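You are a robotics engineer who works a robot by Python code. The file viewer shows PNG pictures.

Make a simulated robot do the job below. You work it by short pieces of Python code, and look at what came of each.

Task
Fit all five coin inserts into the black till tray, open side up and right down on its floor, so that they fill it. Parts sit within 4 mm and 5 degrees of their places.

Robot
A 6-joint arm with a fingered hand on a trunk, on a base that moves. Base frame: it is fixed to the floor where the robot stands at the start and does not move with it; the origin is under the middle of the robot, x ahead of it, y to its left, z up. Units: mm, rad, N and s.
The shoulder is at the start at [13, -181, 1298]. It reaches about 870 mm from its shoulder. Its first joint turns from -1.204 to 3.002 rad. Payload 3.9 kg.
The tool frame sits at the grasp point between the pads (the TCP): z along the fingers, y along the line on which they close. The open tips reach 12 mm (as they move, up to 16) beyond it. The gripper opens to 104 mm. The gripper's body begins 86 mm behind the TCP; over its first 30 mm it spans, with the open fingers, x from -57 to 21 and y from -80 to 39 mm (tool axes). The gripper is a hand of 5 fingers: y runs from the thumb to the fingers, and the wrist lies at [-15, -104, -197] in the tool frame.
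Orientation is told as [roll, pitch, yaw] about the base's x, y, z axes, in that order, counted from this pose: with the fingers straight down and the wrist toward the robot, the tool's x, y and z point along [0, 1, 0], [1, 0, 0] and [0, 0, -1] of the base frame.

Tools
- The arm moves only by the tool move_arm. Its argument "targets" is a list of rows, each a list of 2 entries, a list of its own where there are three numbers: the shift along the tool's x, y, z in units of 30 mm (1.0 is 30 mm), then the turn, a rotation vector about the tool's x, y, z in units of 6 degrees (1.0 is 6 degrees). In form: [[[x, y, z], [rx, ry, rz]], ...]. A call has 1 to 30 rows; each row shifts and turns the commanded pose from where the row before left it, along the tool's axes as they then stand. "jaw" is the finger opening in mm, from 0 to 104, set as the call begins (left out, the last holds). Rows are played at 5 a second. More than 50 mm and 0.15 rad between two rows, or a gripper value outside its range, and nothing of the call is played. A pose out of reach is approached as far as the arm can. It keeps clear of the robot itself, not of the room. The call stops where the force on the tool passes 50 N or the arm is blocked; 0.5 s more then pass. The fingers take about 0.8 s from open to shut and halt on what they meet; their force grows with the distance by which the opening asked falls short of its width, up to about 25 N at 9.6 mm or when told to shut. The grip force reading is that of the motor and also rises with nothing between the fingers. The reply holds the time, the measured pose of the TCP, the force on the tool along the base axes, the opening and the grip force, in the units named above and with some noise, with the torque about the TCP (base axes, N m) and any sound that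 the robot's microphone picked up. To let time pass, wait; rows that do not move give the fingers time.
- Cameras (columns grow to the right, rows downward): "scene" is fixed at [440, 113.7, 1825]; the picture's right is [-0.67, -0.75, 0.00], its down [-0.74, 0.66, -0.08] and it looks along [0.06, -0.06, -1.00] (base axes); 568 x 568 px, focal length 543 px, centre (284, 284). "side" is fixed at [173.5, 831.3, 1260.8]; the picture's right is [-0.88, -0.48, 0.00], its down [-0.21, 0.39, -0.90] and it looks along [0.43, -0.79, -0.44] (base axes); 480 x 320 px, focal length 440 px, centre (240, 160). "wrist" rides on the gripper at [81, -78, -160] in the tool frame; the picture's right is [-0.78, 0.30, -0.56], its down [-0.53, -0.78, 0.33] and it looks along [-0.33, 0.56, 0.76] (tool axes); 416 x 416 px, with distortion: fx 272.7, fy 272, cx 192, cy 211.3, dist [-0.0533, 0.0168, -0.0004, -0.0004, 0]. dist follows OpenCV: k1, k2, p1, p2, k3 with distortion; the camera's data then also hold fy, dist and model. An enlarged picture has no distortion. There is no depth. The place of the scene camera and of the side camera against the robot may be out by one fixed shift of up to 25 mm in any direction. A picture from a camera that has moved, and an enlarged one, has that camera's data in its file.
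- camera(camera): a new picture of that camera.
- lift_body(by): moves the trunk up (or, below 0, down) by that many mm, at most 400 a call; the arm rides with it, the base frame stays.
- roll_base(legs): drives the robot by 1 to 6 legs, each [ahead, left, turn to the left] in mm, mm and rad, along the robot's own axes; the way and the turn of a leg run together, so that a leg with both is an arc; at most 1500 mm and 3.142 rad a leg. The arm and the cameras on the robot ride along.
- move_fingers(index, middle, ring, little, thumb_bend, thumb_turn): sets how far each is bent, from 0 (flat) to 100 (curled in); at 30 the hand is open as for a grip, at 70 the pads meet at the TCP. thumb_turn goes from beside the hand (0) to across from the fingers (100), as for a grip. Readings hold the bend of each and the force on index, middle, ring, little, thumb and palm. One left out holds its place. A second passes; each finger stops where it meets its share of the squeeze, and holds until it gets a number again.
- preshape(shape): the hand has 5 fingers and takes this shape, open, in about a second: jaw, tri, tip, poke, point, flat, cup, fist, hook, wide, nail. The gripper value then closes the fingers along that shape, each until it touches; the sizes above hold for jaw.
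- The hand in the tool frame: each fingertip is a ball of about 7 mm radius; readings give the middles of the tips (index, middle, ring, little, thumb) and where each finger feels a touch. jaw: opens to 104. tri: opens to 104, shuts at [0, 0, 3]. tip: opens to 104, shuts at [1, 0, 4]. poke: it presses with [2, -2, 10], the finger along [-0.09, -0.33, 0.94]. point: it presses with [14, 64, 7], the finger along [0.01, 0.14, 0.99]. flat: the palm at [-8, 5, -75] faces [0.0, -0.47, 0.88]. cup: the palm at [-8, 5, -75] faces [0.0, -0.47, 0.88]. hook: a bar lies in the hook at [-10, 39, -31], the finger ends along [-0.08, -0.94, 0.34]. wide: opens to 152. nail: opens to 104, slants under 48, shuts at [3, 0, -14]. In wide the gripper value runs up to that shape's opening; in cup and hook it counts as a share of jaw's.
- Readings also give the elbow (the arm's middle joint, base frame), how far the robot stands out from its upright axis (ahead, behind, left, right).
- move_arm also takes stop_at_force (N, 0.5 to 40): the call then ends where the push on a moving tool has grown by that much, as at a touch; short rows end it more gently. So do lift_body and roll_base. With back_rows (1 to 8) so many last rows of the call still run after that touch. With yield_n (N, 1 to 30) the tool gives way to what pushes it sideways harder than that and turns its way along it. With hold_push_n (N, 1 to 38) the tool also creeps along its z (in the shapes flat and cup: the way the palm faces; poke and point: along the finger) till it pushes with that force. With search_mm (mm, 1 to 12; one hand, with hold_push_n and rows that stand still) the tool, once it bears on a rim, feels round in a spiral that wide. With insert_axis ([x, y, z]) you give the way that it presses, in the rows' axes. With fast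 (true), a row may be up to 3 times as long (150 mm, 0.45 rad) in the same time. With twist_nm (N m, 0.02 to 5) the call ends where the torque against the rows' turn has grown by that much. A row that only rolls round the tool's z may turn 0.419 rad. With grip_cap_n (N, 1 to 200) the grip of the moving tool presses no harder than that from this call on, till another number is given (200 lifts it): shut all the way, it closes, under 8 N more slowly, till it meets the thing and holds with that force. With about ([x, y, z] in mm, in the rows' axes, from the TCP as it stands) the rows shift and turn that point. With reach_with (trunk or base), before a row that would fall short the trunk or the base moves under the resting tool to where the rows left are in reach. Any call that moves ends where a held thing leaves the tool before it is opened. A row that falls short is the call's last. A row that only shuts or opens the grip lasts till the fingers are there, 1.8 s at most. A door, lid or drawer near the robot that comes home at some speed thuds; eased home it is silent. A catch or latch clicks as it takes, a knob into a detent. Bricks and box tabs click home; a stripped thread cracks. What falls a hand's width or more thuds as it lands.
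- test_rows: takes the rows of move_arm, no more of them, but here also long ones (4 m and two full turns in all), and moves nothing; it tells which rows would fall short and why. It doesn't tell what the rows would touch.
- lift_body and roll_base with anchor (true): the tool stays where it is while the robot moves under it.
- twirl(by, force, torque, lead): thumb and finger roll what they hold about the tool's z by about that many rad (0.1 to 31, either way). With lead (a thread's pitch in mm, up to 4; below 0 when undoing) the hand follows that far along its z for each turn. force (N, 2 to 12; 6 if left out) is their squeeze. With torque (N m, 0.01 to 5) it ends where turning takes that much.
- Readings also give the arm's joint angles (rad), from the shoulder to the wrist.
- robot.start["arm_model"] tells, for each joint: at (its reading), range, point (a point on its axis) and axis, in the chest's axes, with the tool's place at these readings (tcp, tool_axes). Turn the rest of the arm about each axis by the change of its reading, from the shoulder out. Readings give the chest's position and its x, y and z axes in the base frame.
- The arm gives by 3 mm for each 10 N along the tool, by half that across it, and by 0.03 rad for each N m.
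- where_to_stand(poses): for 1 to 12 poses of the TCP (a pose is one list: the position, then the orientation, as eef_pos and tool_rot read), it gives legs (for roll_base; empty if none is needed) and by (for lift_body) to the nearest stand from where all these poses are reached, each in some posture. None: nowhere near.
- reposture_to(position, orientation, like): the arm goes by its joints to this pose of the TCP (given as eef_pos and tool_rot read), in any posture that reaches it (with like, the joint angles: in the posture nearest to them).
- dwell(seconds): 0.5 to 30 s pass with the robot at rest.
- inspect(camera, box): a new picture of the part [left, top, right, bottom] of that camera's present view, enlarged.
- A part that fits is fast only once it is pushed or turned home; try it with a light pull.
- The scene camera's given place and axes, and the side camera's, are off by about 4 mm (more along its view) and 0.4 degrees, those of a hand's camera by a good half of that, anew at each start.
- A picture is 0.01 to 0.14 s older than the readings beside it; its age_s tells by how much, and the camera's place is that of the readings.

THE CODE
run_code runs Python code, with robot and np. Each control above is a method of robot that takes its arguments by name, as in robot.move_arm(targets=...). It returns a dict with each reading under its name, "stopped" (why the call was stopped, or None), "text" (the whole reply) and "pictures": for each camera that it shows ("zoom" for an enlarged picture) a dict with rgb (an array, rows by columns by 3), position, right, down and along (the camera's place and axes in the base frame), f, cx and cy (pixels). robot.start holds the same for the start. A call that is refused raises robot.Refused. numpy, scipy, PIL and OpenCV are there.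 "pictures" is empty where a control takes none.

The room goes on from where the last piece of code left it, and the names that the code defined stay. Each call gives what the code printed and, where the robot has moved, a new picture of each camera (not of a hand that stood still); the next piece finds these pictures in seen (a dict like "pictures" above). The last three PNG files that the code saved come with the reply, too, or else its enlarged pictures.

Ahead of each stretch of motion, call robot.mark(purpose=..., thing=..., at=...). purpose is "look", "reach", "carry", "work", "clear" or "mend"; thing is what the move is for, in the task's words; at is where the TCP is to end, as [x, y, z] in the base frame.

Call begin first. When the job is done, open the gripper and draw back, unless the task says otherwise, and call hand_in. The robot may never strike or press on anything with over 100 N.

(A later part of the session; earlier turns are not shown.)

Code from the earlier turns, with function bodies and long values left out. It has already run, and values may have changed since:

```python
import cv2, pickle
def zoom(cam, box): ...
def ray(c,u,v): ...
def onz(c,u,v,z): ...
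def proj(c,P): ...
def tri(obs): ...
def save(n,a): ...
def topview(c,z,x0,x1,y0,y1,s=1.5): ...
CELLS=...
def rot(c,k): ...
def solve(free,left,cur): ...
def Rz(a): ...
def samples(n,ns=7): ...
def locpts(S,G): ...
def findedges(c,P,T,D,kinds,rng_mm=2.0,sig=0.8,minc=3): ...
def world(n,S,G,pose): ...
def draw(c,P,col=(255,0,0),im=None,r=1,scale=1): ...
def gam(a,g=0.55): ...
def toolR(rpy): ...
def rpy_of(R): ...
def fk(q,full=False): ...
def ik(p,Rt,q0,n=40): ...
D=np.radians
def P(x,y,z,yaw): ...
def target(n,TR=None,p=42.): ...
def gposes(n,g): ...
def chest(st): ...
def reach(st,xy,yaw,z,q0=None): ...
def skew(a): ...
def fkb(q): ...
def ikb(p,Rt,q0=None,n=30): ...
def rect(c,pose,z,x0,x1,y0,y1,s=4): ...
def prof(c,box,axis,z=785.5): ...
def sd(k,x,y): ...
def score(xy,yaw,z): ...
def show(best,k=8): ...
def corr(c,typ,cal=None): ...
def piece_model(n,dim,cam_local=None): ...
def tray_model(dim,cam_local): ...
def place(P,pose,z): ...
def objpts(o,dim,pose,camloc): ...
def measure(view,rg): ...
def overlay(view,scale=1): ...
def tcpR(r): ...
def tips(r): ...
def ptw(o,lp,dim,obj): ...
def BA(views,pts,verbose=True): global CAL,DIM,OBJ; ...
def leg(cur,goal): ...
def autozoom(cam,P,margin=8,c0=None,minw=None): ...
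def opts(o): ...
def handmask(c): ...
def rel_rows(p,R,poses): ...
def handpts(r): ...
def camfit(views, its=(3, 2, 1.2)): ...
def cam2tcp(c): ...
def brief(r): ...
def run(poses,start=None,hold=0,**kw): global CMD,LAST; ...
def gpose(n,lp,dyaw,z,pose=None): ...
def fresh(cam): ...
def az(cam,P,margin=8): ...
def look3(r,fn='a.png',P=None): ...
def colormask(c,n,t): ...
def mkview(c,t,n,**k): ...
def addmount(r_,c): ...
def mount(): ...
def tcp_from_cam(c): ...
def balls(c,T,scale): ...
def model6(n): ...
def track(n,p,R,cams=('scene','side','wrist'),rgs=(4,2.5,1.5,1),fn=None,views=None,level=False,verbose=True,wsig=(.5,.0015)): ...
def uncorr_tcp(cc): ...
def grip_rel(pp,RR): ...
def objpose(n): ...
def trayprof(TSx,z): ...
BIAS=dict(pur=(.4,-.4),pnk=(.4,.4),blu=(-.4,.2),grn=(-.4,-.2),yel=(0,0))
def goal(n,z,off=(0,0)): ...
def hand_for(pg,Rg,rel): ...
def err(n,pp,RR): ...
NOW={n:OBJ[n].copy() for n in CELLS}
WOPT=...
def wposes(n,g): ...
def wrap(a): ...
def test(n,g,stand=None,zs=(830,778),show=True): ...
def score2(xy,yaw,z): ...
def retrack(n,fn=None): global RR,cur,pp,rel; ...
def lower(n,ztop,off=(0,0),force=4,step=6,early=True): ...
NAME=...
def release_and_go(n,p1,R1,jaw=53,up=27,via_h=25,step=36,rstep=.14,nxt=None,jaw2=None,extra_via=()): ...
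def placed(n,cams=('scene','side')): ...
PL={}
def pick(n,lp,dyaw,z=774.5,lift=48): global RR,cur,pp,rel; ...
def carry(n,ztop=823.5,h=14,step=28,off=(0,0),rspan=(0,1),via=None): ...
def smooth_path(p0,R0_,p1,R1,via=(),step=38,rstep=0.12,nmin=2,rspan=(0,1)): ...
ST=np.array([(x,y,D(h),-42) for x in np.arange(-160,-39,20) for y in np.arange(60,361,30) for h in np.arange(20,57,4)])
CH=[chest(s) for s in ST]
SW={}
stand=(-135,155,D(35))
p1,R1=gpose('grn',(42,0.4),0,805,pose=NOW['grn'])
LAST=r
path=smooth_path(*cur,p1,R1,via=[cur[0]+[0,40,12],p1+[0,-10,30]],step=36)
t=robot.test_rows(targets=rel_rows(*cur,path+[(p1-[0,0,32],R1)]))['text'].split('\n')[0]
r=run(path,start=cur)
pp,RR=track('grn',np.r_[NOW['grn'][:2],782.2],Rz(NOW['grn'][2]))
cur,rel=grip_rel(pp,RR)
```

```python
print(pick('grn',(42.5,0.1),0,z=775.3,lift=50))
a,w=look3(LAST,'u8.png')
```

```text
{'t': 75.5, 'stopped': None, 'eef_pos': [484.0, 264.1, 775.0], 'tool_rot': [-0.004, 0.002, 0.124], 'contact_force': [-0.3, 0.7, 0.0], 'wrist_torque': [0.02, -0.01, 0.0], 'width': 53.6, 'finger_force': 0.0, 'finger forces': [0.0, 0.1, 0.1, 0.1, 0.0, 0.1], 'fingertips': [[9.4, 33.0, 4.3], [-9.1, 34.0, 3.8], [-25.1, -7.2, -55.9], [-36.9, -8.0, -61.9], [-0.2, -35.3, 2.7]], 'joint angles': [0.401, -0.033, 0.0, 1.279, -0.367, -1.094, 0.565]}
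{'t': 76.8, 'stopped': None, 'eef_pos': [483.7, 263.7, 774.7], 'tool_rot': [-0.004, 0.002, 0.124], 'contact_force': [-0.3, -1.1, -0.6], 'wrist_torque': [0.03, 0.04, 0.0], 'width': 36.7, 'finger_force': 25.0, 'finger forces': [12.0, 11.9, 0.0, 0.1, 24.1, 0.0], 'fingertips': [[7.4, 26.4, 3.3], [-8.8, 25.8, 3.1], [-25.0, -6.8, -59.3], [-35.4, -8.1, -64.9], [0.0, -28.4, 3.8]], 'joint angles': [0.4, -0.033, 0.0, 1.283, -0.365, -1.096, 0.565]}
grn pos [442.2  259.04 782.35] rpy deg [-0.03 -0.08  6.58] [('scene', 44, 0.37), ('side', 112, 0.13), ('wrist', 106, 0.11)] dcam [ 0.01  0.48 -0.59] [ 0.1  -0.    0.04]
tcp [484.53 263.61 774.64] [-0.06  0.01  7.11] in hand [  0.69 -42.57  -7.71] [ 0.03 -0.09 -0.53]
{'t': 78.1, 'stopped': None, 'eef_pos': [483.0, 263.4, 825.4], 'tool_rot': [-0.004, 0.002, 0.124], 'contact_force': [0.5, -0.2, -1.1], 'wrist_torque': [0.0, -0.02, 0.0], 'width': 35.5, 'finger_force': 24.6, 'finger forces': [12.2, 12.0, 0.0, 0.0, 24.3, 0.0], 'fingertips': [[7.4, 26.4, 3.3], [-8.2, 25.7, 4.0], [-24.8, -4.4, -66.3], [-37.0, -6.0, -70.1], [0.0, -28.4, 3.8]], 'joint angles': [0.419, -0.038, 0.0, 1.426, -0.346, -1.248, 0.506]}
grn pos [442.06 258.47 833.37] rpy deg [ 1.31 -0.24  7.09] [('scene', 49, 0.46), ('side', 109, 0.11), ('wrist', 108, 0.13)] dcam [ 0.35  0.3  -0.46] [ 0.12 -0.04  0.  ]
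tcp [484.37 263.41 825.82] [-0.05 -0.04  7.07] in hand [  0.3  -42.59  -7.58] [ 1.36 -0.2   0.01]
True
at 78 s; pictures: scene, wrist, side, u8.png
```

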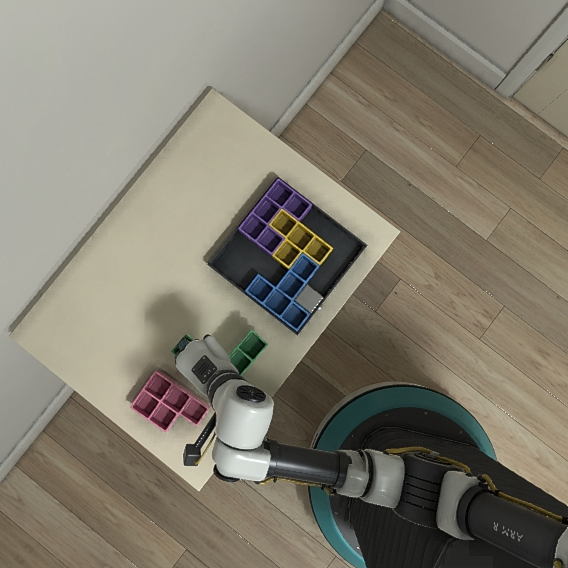

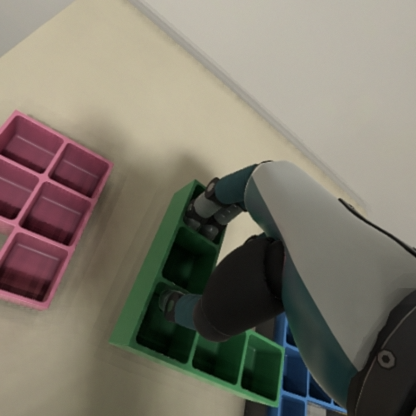

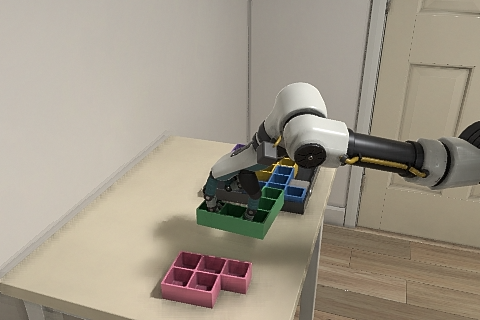

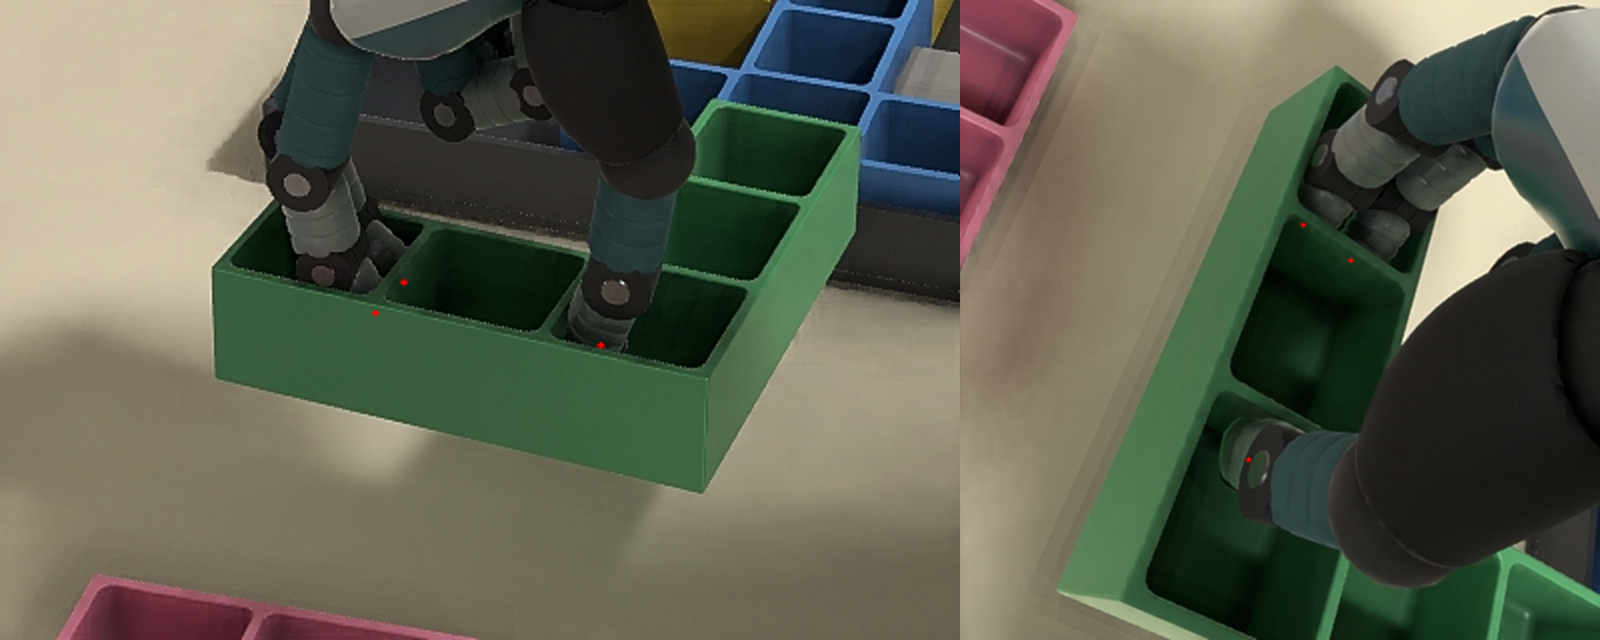

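```python
BIAS['grn']=(-0.2,-0.4)
e=carry('grn',ztop=827.5,h=18,step=32)
```

```text
16 every row is in reach
{'t': 81.8, 'stopped': None, 'eef_pos': [462.6, -43.4, 819.7], 'tool_rot': [-0.023, -0.001, 1.741], 'contact_force': [0.7, 0.2, -0.7], 'wrist_torque': [0.02, 0.01, -0.01], 'width': 35.5, 'finger_force': 24.9, 'finger forces': [12.0, 11.9, 0.0, 0.0, 24.1, 0.1], 'fingertips': [[7.4, 26.4, 3.3], [-8.2, 25.7, 4.0], [-24.8, -4.4, -66.3], [-37.0, -6.0, -70.1], [0.0, -28.4, 3.8]], 'joint angles': [0.099, 1.026, 0.0, 1.342, 1.651, -1.365, -1.414]}
grn pos [471.24 -85.27 826.02] rpy deg [ 0.31 -0.22 99.7 ] [('scene', 46, 0.25), ('side', 65, 0.22), ('wrist', 103, 0.19)] dcam [-0.27 -0.29 -1.13] [-0.06  0.11 -0.13]
tcp [464.43 -43.14 818.58] [-1.29 -0.07 99.56] in hand [  0.11 -42.67  -7.51] [ 1.6  -0.15  0.13]
err tray-frame mean [ 1.05 -0.54] rot deg [ 0.22  0.31 -0.29] top z 825.98 worst xy [1.34 0.83] z spread 0.78
at 82 s; pictures: scene, wrist, side
```

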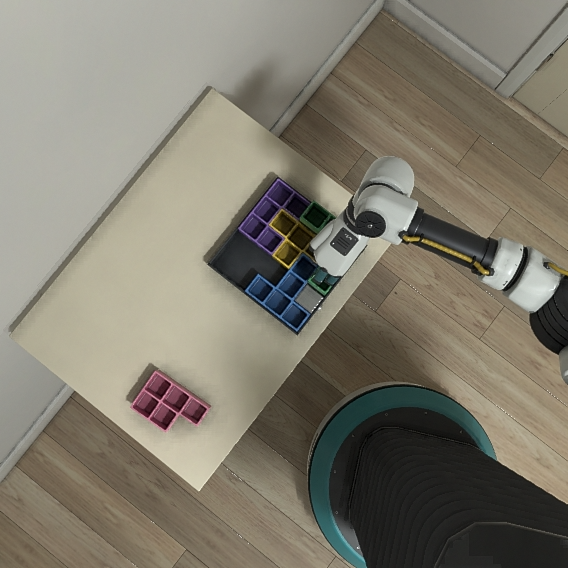

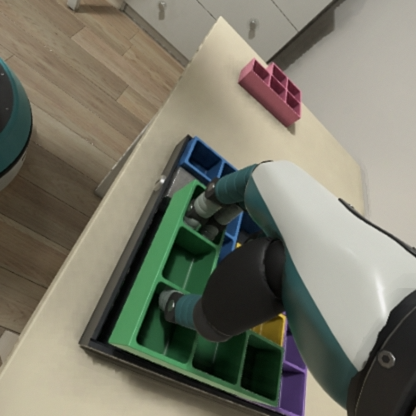

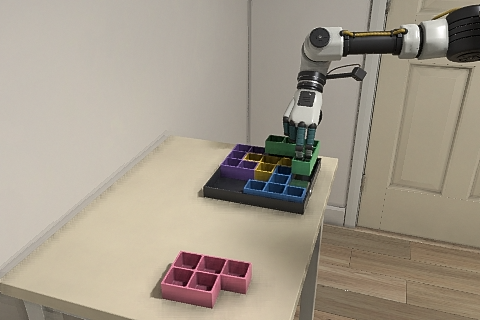

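```python
def lowerg(n,ztop,gain=.7,**k):
    e=err(n,pp,RR); return lower(n,ztop,off=tuple(e.mean(0)[:2]*(1-gain)),**k)
e=lowerg('grn',821.3,step=3)
```

```text
err tray-frame mean [ 1.05 -0.54] rot deg [ 0.22  0.31 -0.29] top z 825.98 worst xy [1.34 0.83] z spread 0.78
{'t': 82.5, 'stopped': None, 'eef_pos': [460.8, -43.3, 815.8], 'tool_rot': [-0.027, 0.006, 1.746], 'contact_force': [-0.9, 0.0, -0.9], 'wrist_torque': [0.01, 0.04, -0.01], 'width': 35.5, 'finger_force': 25.0, 'finger forces': [12.0, 12.0, 0.1, 0.0, 24.0, 0.0], 'fingertips': [[7.4, 26.4, 3.3], [-8.2, 25.7, 4.0], [-24.8, -4.4, -66.3], [-37.0, -6.0, -70.1], [0.0, -28.4, 3.8]], 'joint angles': [0.098, 1.016, 0.0, 1.342, 1.637, -1.363, -1.422]}
grn pos [470.24 -85.2  822.06] rpy deg [  0.04   0.19 100.25] [('scene', 47, 0.35), ('side', 74, 0.28), ('wrist', 103, 0.18)] dcam [-0.15  0.88 -0.38] [ 0.05  0.04 -0.04]
tcp [463.09 -43.18 814.32] [ -1.61   0.28 100.12] in hand [  0.13 -42.66  -7.54] [ 1.64 -0.09  0.12]
err tray-frame mean [-0.02 -0.28] rot deg [-0.19  0.04  0.26] top z 821.96 worst xy [0.29 0.4 ] z spread 0.28
at 83 s; pictures: scene, wrist, side, 423_zoom.png, 424_zoom.png, 426_zoom.png
```

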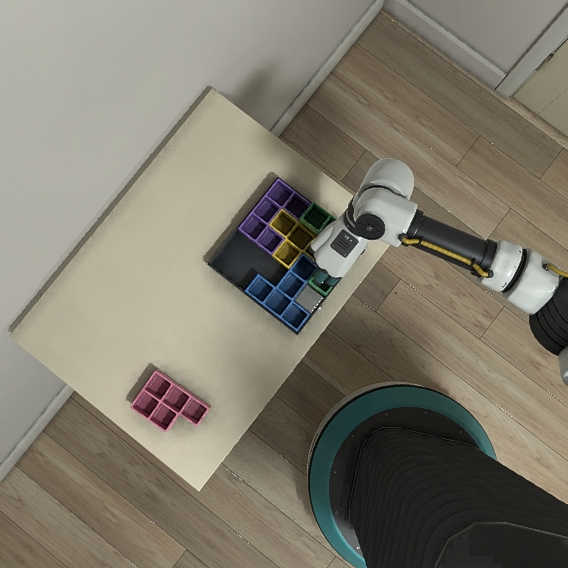

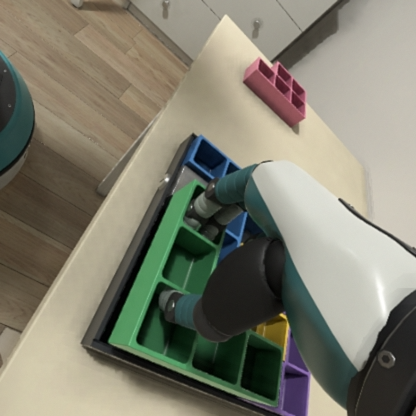

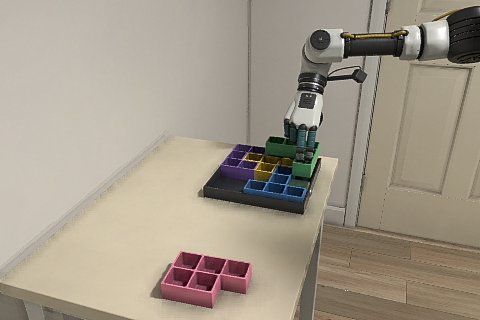

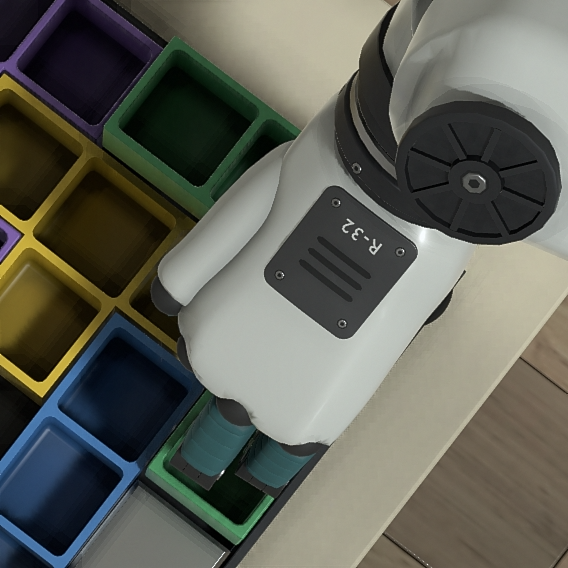

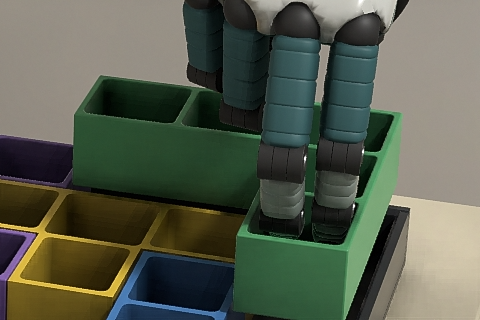

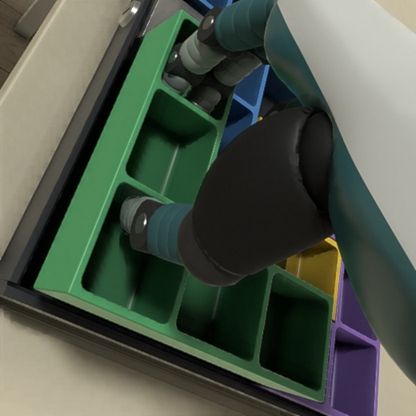

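```python
e=lowerg('grn',788.2,gain=.5,step=5,force=4)
```

```text
err tray-frame mean [-0.02 -0.28] rot deg [-0.19  0.04  0.26] top z 821.96 worst xy [0.29 0.4 ] z spread 0.28
{'t': 84.8, 'stopped': "stopped in row 7: the force on the tool changed by as much as was asked; the commanded pose now lies on the row's line, as far along as the tool got", 'eef_pos': [461.8, -42.9, 781.3], 'tool_rot': [-0.027, 0.001, 1.742], 'contact_force': [0.1, 0.2, -0.2], 'wrist_torque': [0.01, 0.02, -0.11], 'width': 35.5, 'finger_force': 24.9, 'finger forces': [13.2, 12.1, 0.0, 0.0, 24.5, 0.1], 'fingertips': [[9.1, 26.1, 4.6], [-8.2, 25.7, 4.0], [-24.8, -4.4, -66.3], [-37.0, -6.0, -70.1], [0.0, -28.4, 3.8]], 'joint angles': [0.148, 0.927, 0.0, 1.237, 1.559, -1.379, -1.496]}
grn pos [469.76 -84.36 788.23] rpy deg [ -0.25  -0.01 100.16] [('scene', 45, 0.28), ('side', 66, 0.21), ('wrist', 101, 0.19)] dcam [-0.32 -0.05 -0.57] [-0.04  0.02 -0.07]
tcp [462.67 -42.25 780.6 ] [-1.44  0.12 99.89] in hand [  0.05 -42.72  -7.55] [ 1.19 -0.14  0.27]
err tray-frame mean [-0.15  0.7 ] rot deg [ 0.01 -0.25  0.17] top z 788.35 worst xy [0.33 0.88] z spread 0.36
at 85 s; pictures: scene, wrist, side, 430_zoom.png, 431_zoom.png, 433_zoom.png
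```

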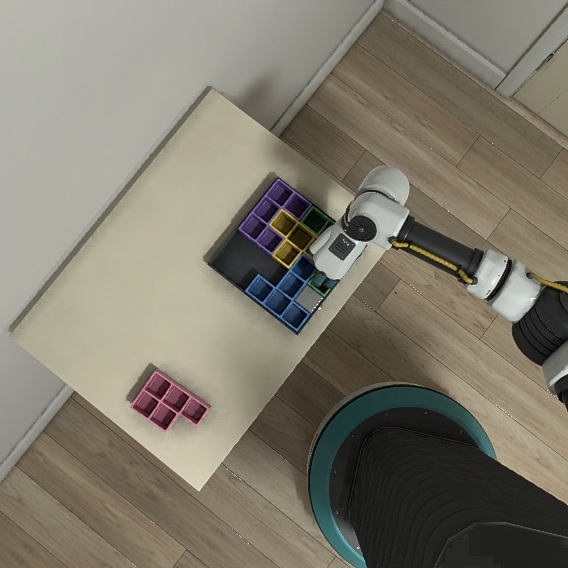

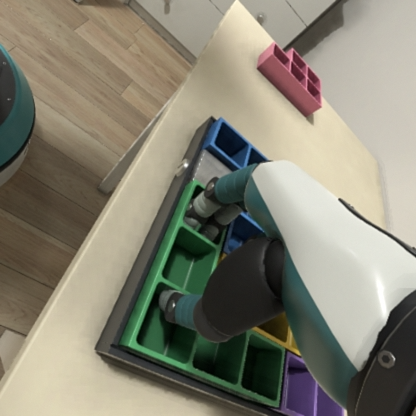

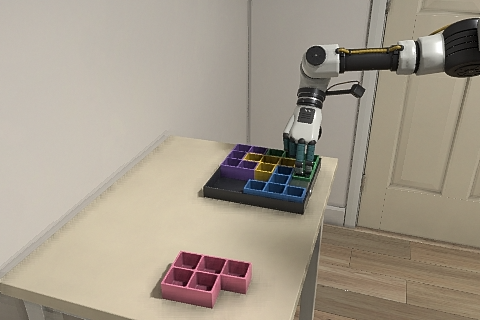

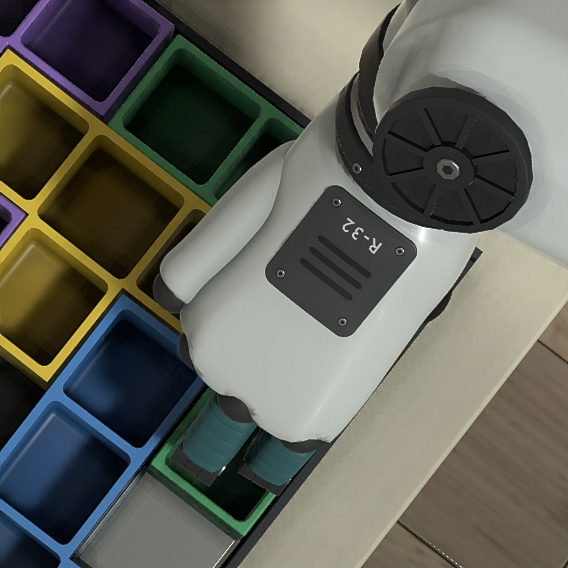

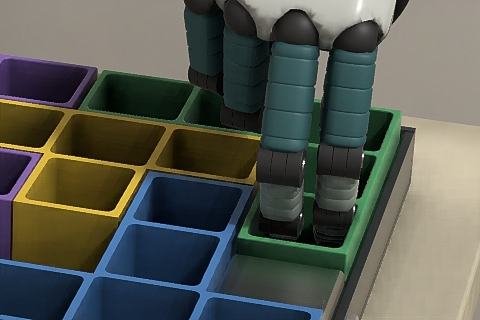

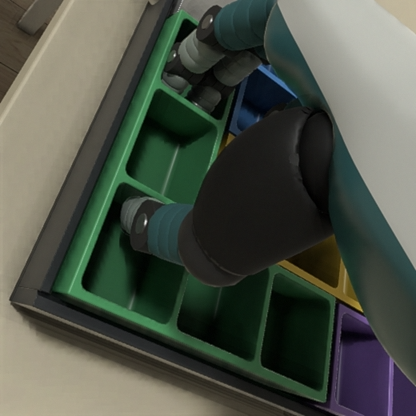

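```python
p1,R1=gpose('pnk',(0.5,1.3),0,805,pose=NOW['pnk'])
r=release_and_go('grn',p1,R1,nxt='pnk',jaw=53,via_h=22,rstep=.13)
for n in ('pur','yel','blu','grn'): PL[n]=placed(n)
pp,RR=track('pnk',np.r_[NOW['pnk'][:2],782.2],Rz(NOW['pnk'][2])); cur,rel=grip_rel(pp,RR)
z_=zoom('scene',[198,168,374,344]); save('u9b.png',gam(z_['rgb'],.7))
a,w=look3(LAST,'u9.png')
```

```text
15 every row is in reach
{'t': 86.1, 'stopped': None, 'eef_pos': [462.1, -42.9, 781.4], 'tool_rot': [-0.025, 0.003, 1.747], 'contact_force': [-1.0, 0.4, 0.9], 'wrist_torque': [-0.02, 0.03, 0.02], 'width': 54.0, 'finger_force': 0.1, 'finger forces': [0.0, 0.0, 0.1, 0.1, 0.0, 0.0], 'fingertips': [[9.1, 34.1, 5.0], [-9.6, 33.9, 3.2], [-25.3, -6.6, -57.1], [-35.6, -8.4, -62.5], [0.2, -34.3, 3.0]], 'joint angles': [0.152, 0.923, 0.0, 1.234, 1.553, -1.384, -1.497]}
{'t': 90.2, 'stopped': None, 'eef_pos': [476.8, 354.4, 805.8], 'tool_rot': [0.0, 0.002, 0.241], 'contact_force': [-0.2, -0.1, 0.9], 'wrist_torque': [0.0, 0.03, -0.01], 'width': 53.9, 'finger_force': 0.1, 'finger forces': [0.1, 0.0, 0.0, 0.0, 0.1, 0.0], 'fingertips': [[9.1, 34.1, 5.0], [-9.6, 33.9, 3.2], [-25.0, -7.5, -54.8], [-35.4, -8.2, -62.5], [0.2, -34.3, 3.0]], 'joint angles': [0.543, -0.168, 0.0, 1.15, -0.442, -1.091, 0.499]}
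pur pos [629.64 -14.75 788.1 ] rpy deg [-0.03 -0.5  10.02] [('scene', 140, 0.17), ('side', 53, 0.14)] dcam [0. 0. 0.] [0. 0. 0.]
   from nominal [ 1.   -0.98 -0.  ] yaw 0.03
yel pos [546.86 -28.91 786.62] rpy deg [  0.25   0.42 -80.26] [('scene', 112, 0.19), ('side', 0, None)] dcam [0. 0. 0.] [0. 0. 0.]
   from nominal [ 1.07 -0.57 -1.48] yaw -0.24
blu pos [482.16  88.67 788.49] rpy deg [ -1.48   0.68 -79.61] [('scene', 140, 0.25), ('side', 3, 0.17)] dcam [0. 0. 0.] [0. 0. 0.]
   from nominal [-0.24  0.36  0.39] yaw 0.41
grn pos [469.66 -84.22 793.27] rpy deg [  0.41  -1.16 100.3 ] [('scene', 139, 0.24), ('side', 0, None)] dcam [0. 0. 0.] [0. 0. 0.]
   from nominal [-0.48  0.38  5.17] yaw 0.32
pnk pos [475.5  351.5  782.32] rpy deg [-0.01 -0.04 13.95] [('scene', 24, 0.26), ('side', 134, 0.21), ('wrist', 122, 0.16)] dcam [ 0.32  0.51 -0.23] [0.05 0.01 0.08]
tcp [476.66 353.42 805.38] [ 0.03 -0.01 13.88] in hand [-1.6  -1.59 23.06] [-0.04 -0.04  0.08]
at 90 s; pictures: scene, wrist, side, u9b.png, u9.png
```

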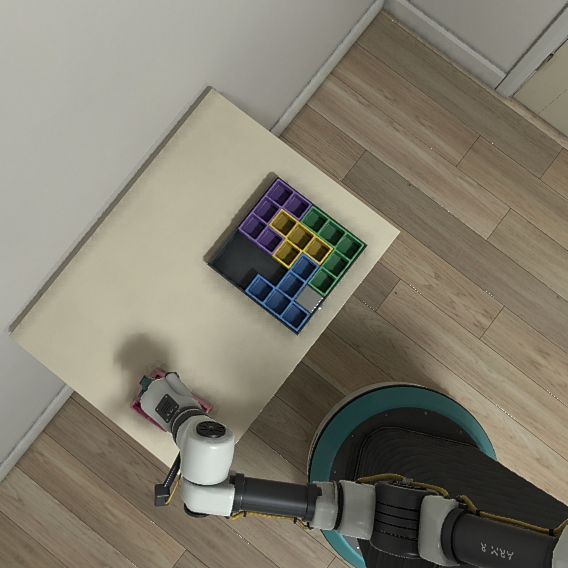

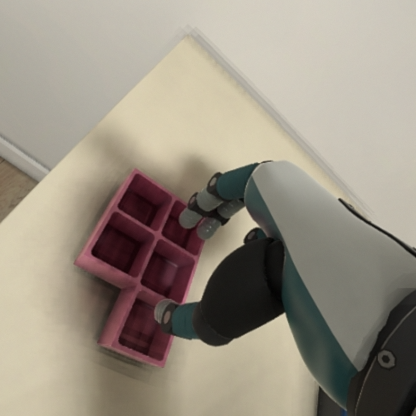

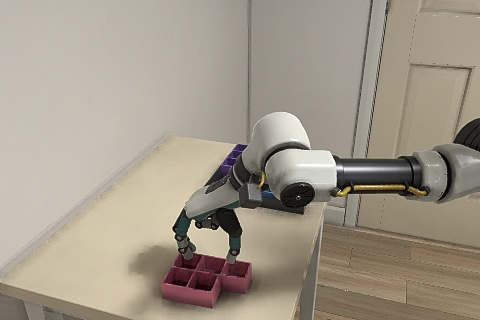

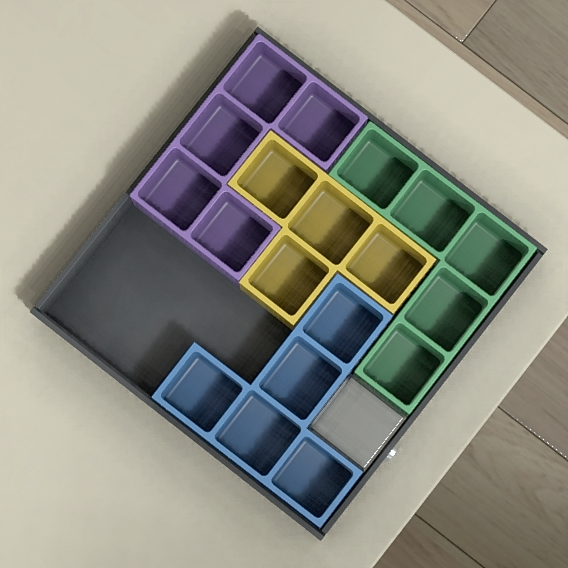

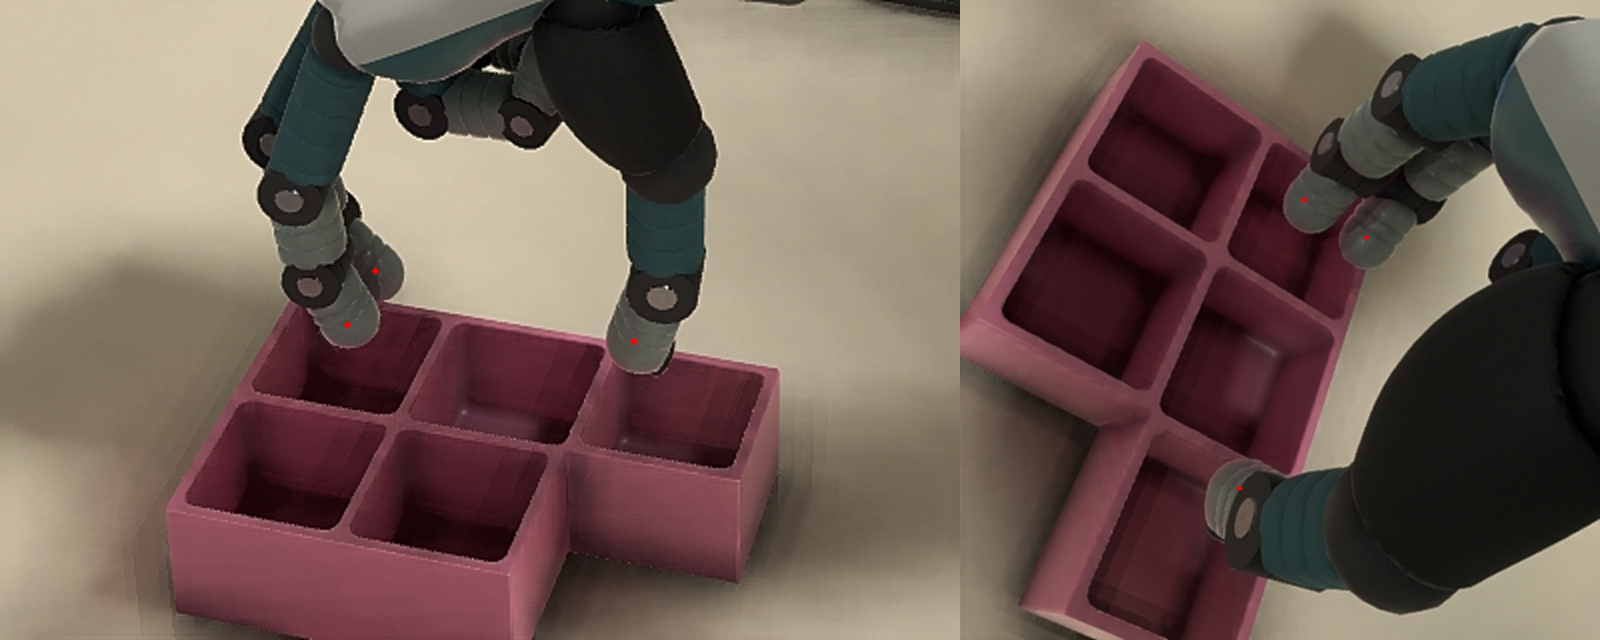

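```python
print(pick('pnk',(0.5,1.4),0,z=774.8,lift=50))
for n in ('pur','yel','blu','grn'): PL[n]=placed(n)
a,w=look3(LAST,'u10.png')
```

```text
{'t': 91.9, 'stopped': None, 'eef_pos': [474.8, 353.0, 775.3], 'tool_rot': [0.0, 0.002, 0.243], 'contact_force': [-0.2, 1.2, 0.0], 'wrist_torque': [0.0, 0.04, 0.0], 'width': 53.9, 'finger_force': 0.0, 'finger forces': [0.0, 0.1, 0.0, 0.1, 0.0, 0.0], 'fingertips': [[9.1, 34.1, 5.0], [-9.6, 33.9, 3.2], [-25.0, -7.5, -54.8], [-35.4, -8.2, -62.5], [0.2, -34.3, 3.0]], 'joint angles': [0.532, -0.159, 0.0, 1.065, -0.454, -1.004, 0.539]}
{'t': 93.2, 'stopped': None, 'eef_pos': [474.6, 352.8, 775.1], 'tool_rot': [0.002, 0.002, 0.243], 'contact_force': [-0.1, 0.0, 1.4], 'wrist_torque': [0.01, 0.01, 0.0], 'width': 37.1, 'finger_force': 24.7, 'finger forces': [12.1, 12.1, 0.0, 0.1, 24.5, 0.0], 'fingertips': [[9.1, 27.0, 3.9], [-9.2, 26.6, 3.4], [-24.8, -7.1, -60.6], [-36.1, -8.4, -67.1], [0.7, -27.0, 2.9]], 'joint angles': [0.531, -0.159, 0.0, 1.066, -0.454, -1.0, 0.539]}
pnk pos [474.83 351.15 782.32] rpy deg [-0.1   0.   13.47] [('scene', 33, 0.14), ('side', 122, 0.2), ('wrist', 114, 0.2)] dcam [ 1.34  0.52 -0.14] [ 0.03 -0.07  0.08]
tcp [474.8  351.98 775.21] [ 0.07 -0.07 13.93] in hand [-0.79 -0.16 -7.1 ] [-0.16  0.07 -0.46]
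{'t': 94.4, 'stopped': None, 'eef_pos': [474.8, 352.3, 826.0], 'tool_rot': [0.0, 0.0, 0.243], 'contact_force': [-0.2, -0.3, -0.3], 'wrist_torque': [-0.01, 0.02, -0.01], 'width': 35.3, 'finger_force': 25.6, 'finger forces': [11.9, 12.6, 0.0, 0.0, 24.6, 0.0], 'fingertips': [[9.1, 27.0, 3.9], [-8.5, 27.3, 4.5], [-25.1, -4.6, -65.8], [-37.0, -4.6, -70.9], [0.7, -27.0, 2.9]], 'joint angles': [0.543, -0.176, 0.0, 1.216, -0.436, -1.152, 0.469]}
pnk pos [474.85 352.03 832.52] rpy deg [-0.69  0.08 13.75] [('scene', 32, 0.24), ('side', 125, 0.18), ('wrist', 114, 0.17)] dcam [1.   0.07 0.28] [ 0.   -0.08  0.05]
tcp [474.85 352.65 825.59] [ 0.04 -0.02 13.94] in hand [-0.6  -0.15 -6.92] [-0.73  0.1  -0.2 ]
True
pur pos [629.62 -14.74 788.21] rpy deg [-0.16 -0.4   9.99] [('scene', 140, 0.16), ('side', 26, 0.13)] dcam [0. 0. 0.] [0. 0. 0.]
   from nominal [ 0.97 -0.96  0.11] yaw 0.01
yel pos [546.8  -28.84 787.14] rpy deg [  0.12   0.62 -80.27] [('scene', 112, 0.18), ('side', 1, 0.09)] dcam [0. 0. 0.] [0. 0. 0.]
   from nominal [ 1.02 -0.49 -0.96] yaw -0.25
blu pos [482.15  88.72 788.57] rpy deg [ -0.09   0.17 -79.62] [('scene', 140, 0.35), ('side', 42, 0.15)] dcam [0. 0. 0.] [0. 0. 0.]
   from nominal [-0.23  0.41  0.47] yaw 0.39
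grn pos [469.65 -84.2  793.37] rpy deg [  0.43  -1.19 100.3 ] [('scene', 138, 0.24), ('side', 0, None)] dcam [0. 0. 0.] [0. 0. 0.]
   from nominal [-0.49  0.39  5.27] yaw 0.31
at 94 s; pictures: scene, wrist, side, u10.png
```

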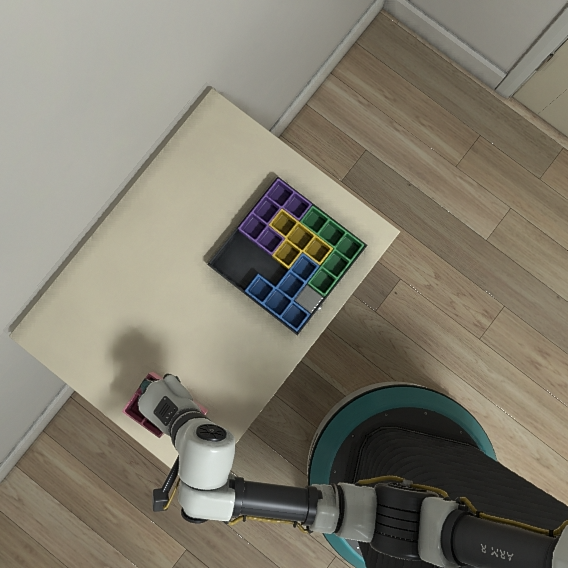

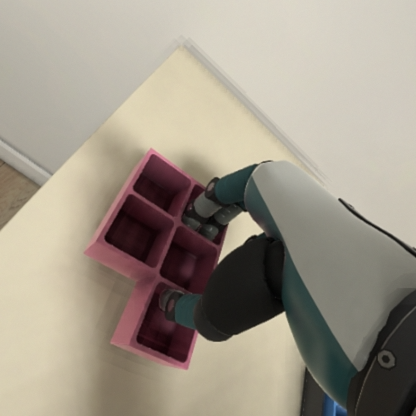

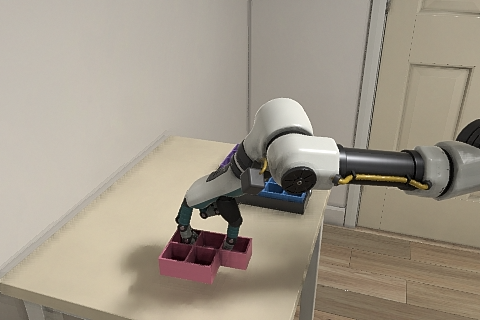

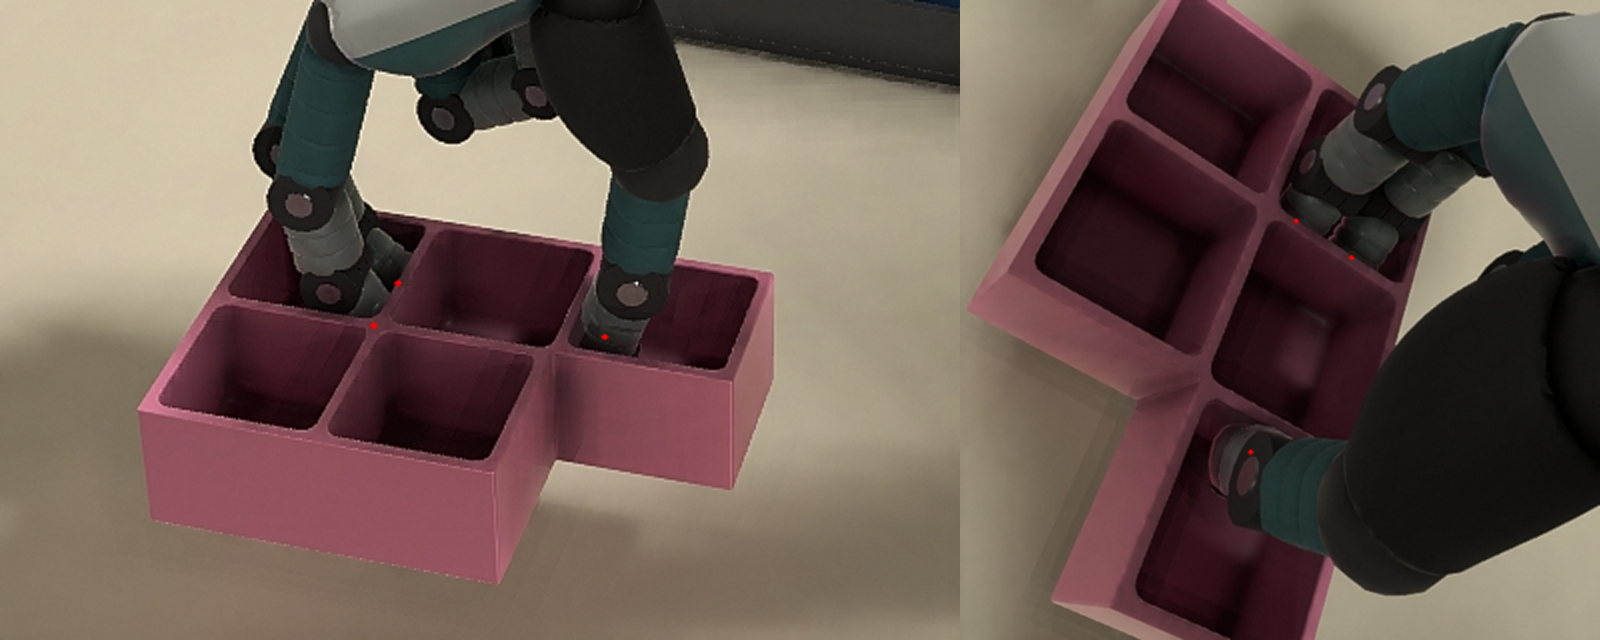

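```python
BIAS['pnk']=(0.3,0.0)
e=carry('pnk',ztop=826.5,h=16,step=32)
for n in ('pur','yel','blu','grn'): PL[n]=placed(n,cams=('scene','side','wrist'))
s_=zoom('side',[190,120,330,213]); save('u11.png',cv2.resize(s_['rgb'],None,fx=2,fy=2,interpolation=cv2.INTER_CUBIC))
```

```text
12 every row is in reach
{'t': 97.2, 'stopped': None, 'eef_pos': [574.0, 62.5, 818.8], 'tool_rot': [0.009, -0.005, 0.176], 'contact_force': [0.0, -0.4, -0.3], 'wrist_torque': [-0.05, 0.0, 0.01], 'width': 35.3, 'finger_force': 24.8, 'finger forces': [11.9, 12.6, 0.0, 0.1, 24.6, 0.0], 'fingertips': [[9.1, 27.0, 3.9], [-8.5, 27.3, 4.5], [-25.1, -4.6, -65.8], [-37.0, -4.6, -70.9], [0.7, -27.0, 2.9]], 'joint angles': [0.314, 0.522, 0.0, 1.401, 0.272, -1.096, 0.393]}
pnk pos [572.82  62.19 826.32] rpy deg [-0.27 -0.26 10.02] [('scene', 48, 0.12), ('side', 120, 0.17), ('wrist', 114, 0.13)] dcam [ 0.54 -0.01 -0.33] [0.02 0.01 0.08]
tcp [572.89  62.87 819.42] [ 0.64 -0.36 10.19] in hand [-0.58 -0.15 -6.91] [-0.9   0.09 -0.17]
err tray-frame mean [0.24 0.45] rot deg [-0.27 -0.26  0.04] top z 826.28 worst xy [0.25 0.47] z spread 0.38
pur pos [629.76 -14.78 788.16] rpy deg [-0.   -0.12  9.87] [('scene', 89, 0.23), ('side', 53, 0.14), ('wrist', 23, 0.29)] dcam [ 0.45 -0.15 -0.22] [-0.   -0.01  0.07]
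   from nominal [ 1.1  -1.02  0.06] yaw -0.12
yel pos [546.73 -28.55 788.54] rpy deg [ -0.13   0.11 -80.37] [('scene', 51, 0.13), ('side', 54, 0.18), ('wrist', 51, 0.13)] dcam [ 0.57 -0.35 -0.18] [-0.01 -0.03  0.03]
   from nominal [ 1.01 -0.19  0.44] yaw -0.36
blu pos [482.31  88.7  788.53] rpy deg [ -0.11   0.03 -79.6 ] [('scene', 17, 0.17), ('side', 139, 0.2), ('wrist', 83, 0.19)] dcam [ 0.84 -0.88 -0.71] [-0.04 -0.08  0.05]
   from nominal [-0.08  0.36  0.43] yaw 0.42
grn pos [470.19 -84.95 788.28] rpy deg [  0.06  -0.02 100.24] [('scene', 99, 0.34), ('side', 137, 0.12), ('wrist', 35, 0.22)] dcam [ 0.56 -0.24 -0.13] [ 0.   -0.04  0.06]
   from nominal [-0.09 -0.43  0.18] yaw 0.25
at 97 s; pictures: scene, wrist, side, u11.png
```

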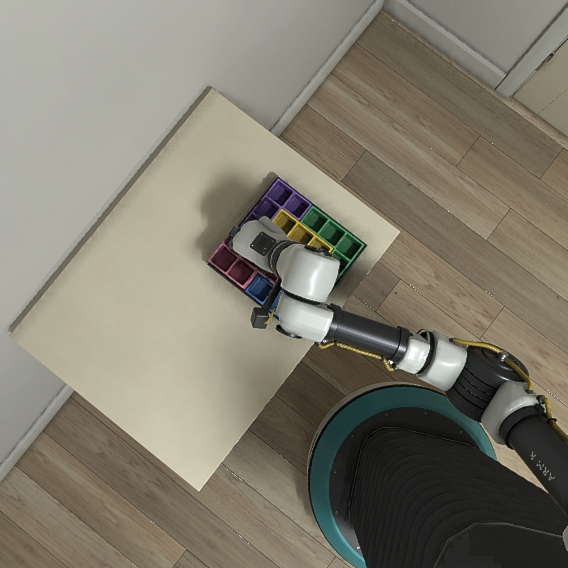

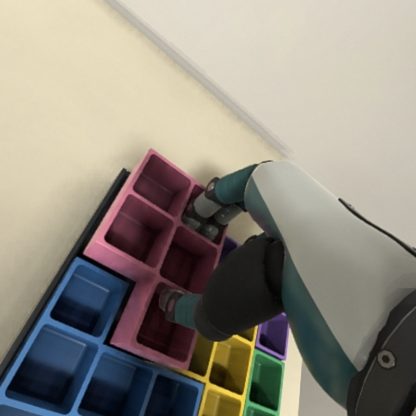

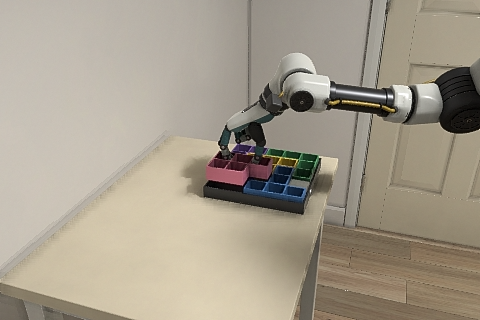

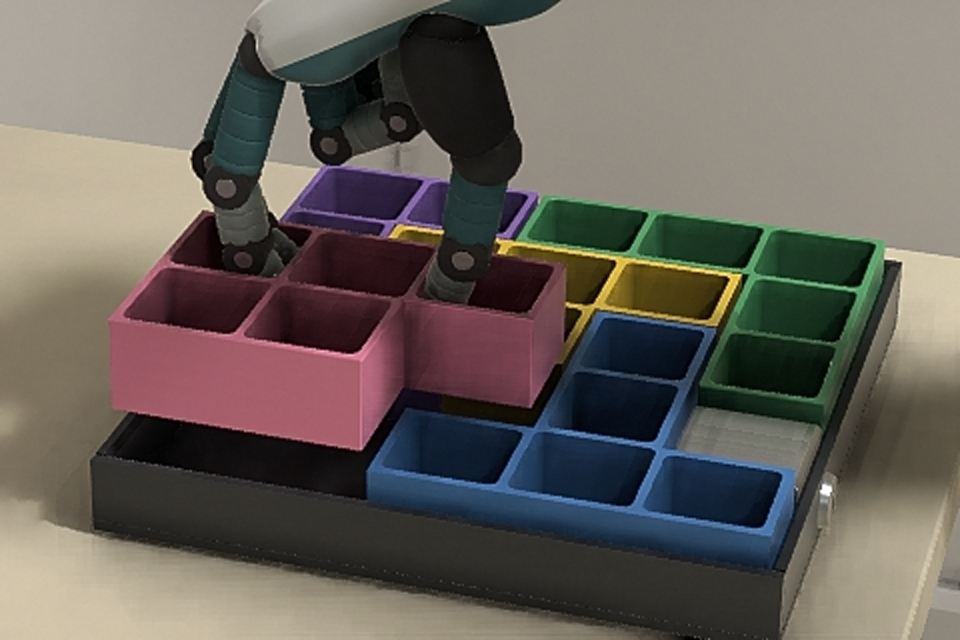

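```python
BIAS['pnk']=(0.35,0.1)
e=lowerg('pnk',788.2,gain=.7,step=5,force=4)
```

```text
err tray-frame mean [0.19 0.35] rot deg [-0.27 -0.26  0.04] top z 826.28 worst xy [0.2  0.37] z spread 0.38
{'t': 99.1, 'stopped': None, 'eef_pos': [571.9, 60.2, 781.8], 'tool_rot': [0.015, 0.001, 0.177], 'contact_force': [0.3, -0.9, 0.0], 'wrist_torque': [-0.02, -0.03, 0.0], 'width': 35.2, 'finger_force': 24.7, 'finger forces': [11.9, 12.7, 0.0, 0.1, 24.6, 0.0], 'fingertips': [[9.1, 27.0, 3.9], [-8.1, 26.0, 4.9], [-25.1, -4.6, -65.8], [-37.0, -4.6, -70.9], [0.7, -27.0, 2.9]], 'joint angles': [0.318, 0.485, 0.0, 1.29, 0.258, -0.993, 0.367]}
pnk pos [572.5   59.85 788.5 ] rpy deg [-0.18  0.03  9.94] [('scene', 68, 0.14), ('side', 116, 0.21), ('wrist', 113, 0.11)] dcam [0.6  0.37 0.59] [ 0.03 -0.05  0.07]
tcp [572.66  60.5  781.42] [ 0.91 -0.03 10.23] in hand [-0.5  -0.27 -7.1 ] [-1.08  0.05 -0.29]
err tray-frame mean [-0.67 -1.86] rot deg [-0.18  0.03 -0.05] top z 788.45 worst xy [0.68 1.88] z spread 0.17
at 99 s; pictures: scene, wrist, side, 506_zoom.png, 507_zoom.png, 509_zoom.png
```

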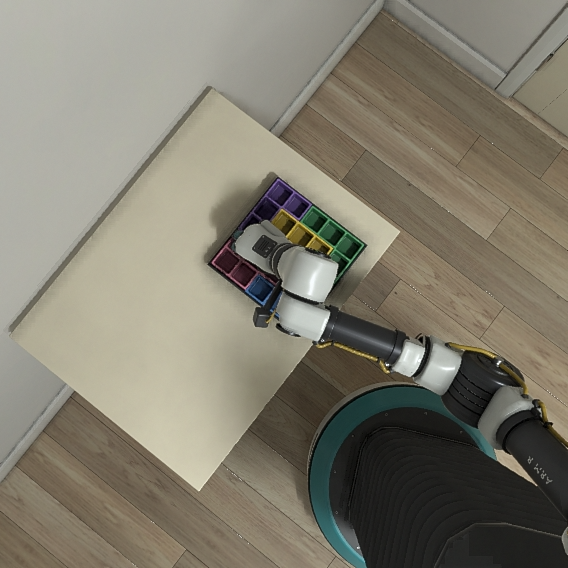

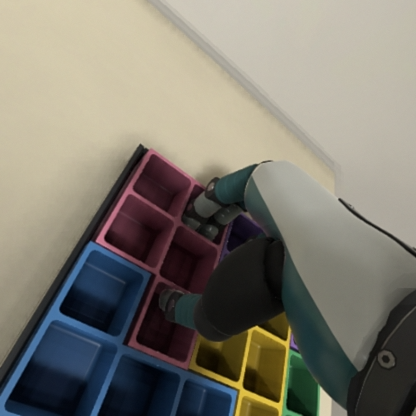

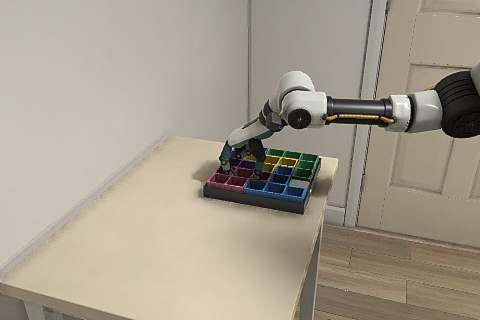

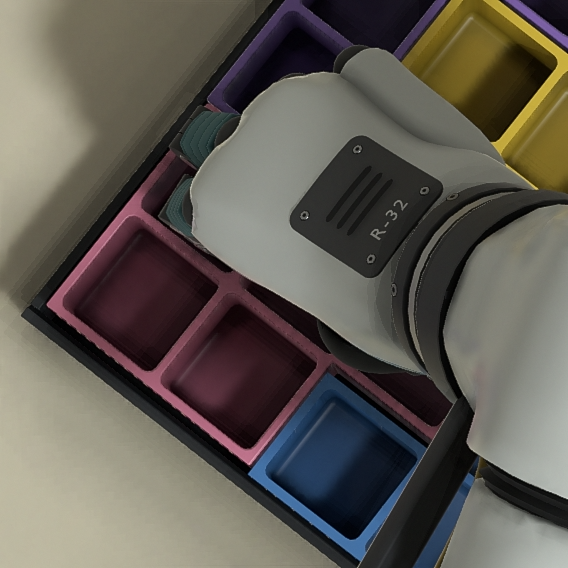

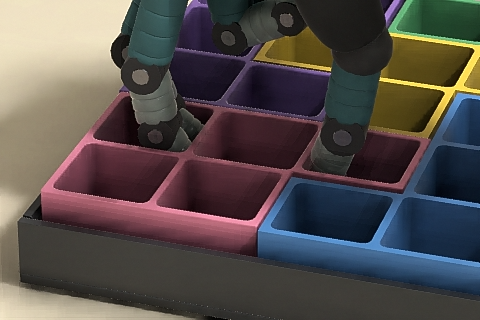

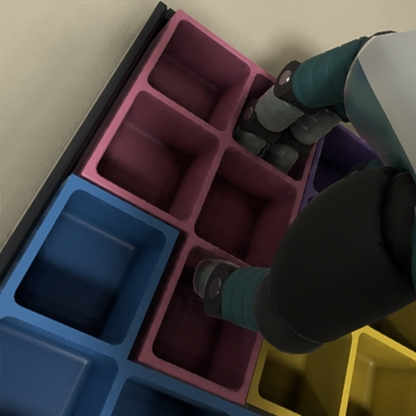

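```python
p1=np.array([400,-130,905.]);R1=toolR([0,0,D(12)])
robot.mark(purpose='clear',thing=NAME['pnk'],at=p1.tolist())
pu=cur[0]+[0,0,27]
path=[(cur[0]+[0,0,27*f],cur[1]) for f in (.2,.55,1)]+smooth_path(pu,cur[1],p1,R1,via=[pu+[0,0,90]],step=38)
t=robot.test_rows(targets=rel_rows(*cur,path))['text'].split('\n')[0]; print(t); assert t.startswith('every')
r=run([],hold=1,jaw=53); assert r['width']>45
r=run(path,start=cur)
for n in CELLS: PL[n]=placed(n)
TS3={k:zoom('scene',[u-47,v-47,u+47,v+47]) for k,(u,v) in dict(FL=(230,262),FR=(280,200),NR=(345,246),NL=(297,310)).items()}
trayprof(TS3,778.5)
z_=zoom('scene',[198,168,374,344]); s_=zoom('side',[195,130,330,220])
save('fin.png',np.hstack([cv2.resize(z_['rgb'],(640,640),interpolation=cv2.INTER_CUBIC),cv2.resize(s_['rgb'],(960,640),interpolation=cv2.INTER_CUBIC)]))
```

```text
would fall short: row 9, 10, 11, 12, 13 (row 9: the arm can't take that pose from this posture; short by 31.0 mm and 0.0 rad; no clear posture reaches the last pose from here; it does with the base -141.0 mm ahead and 141.0 to the left; with reach_with the robot looks for a place from which the rows are in reach)
Traceback (most recent call last):
  File "code63", line 5, in <module>
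    t=robot.test_rows(targets=rel_rows(*cur,path))['text'].split('\n')[0]; print(t); assert t.startswith('every')
                                                                                            ~~~~~~~~~~~~^^^^^^^^^
AssertionError
at 99 s; pictures: scene, wrist, side
```

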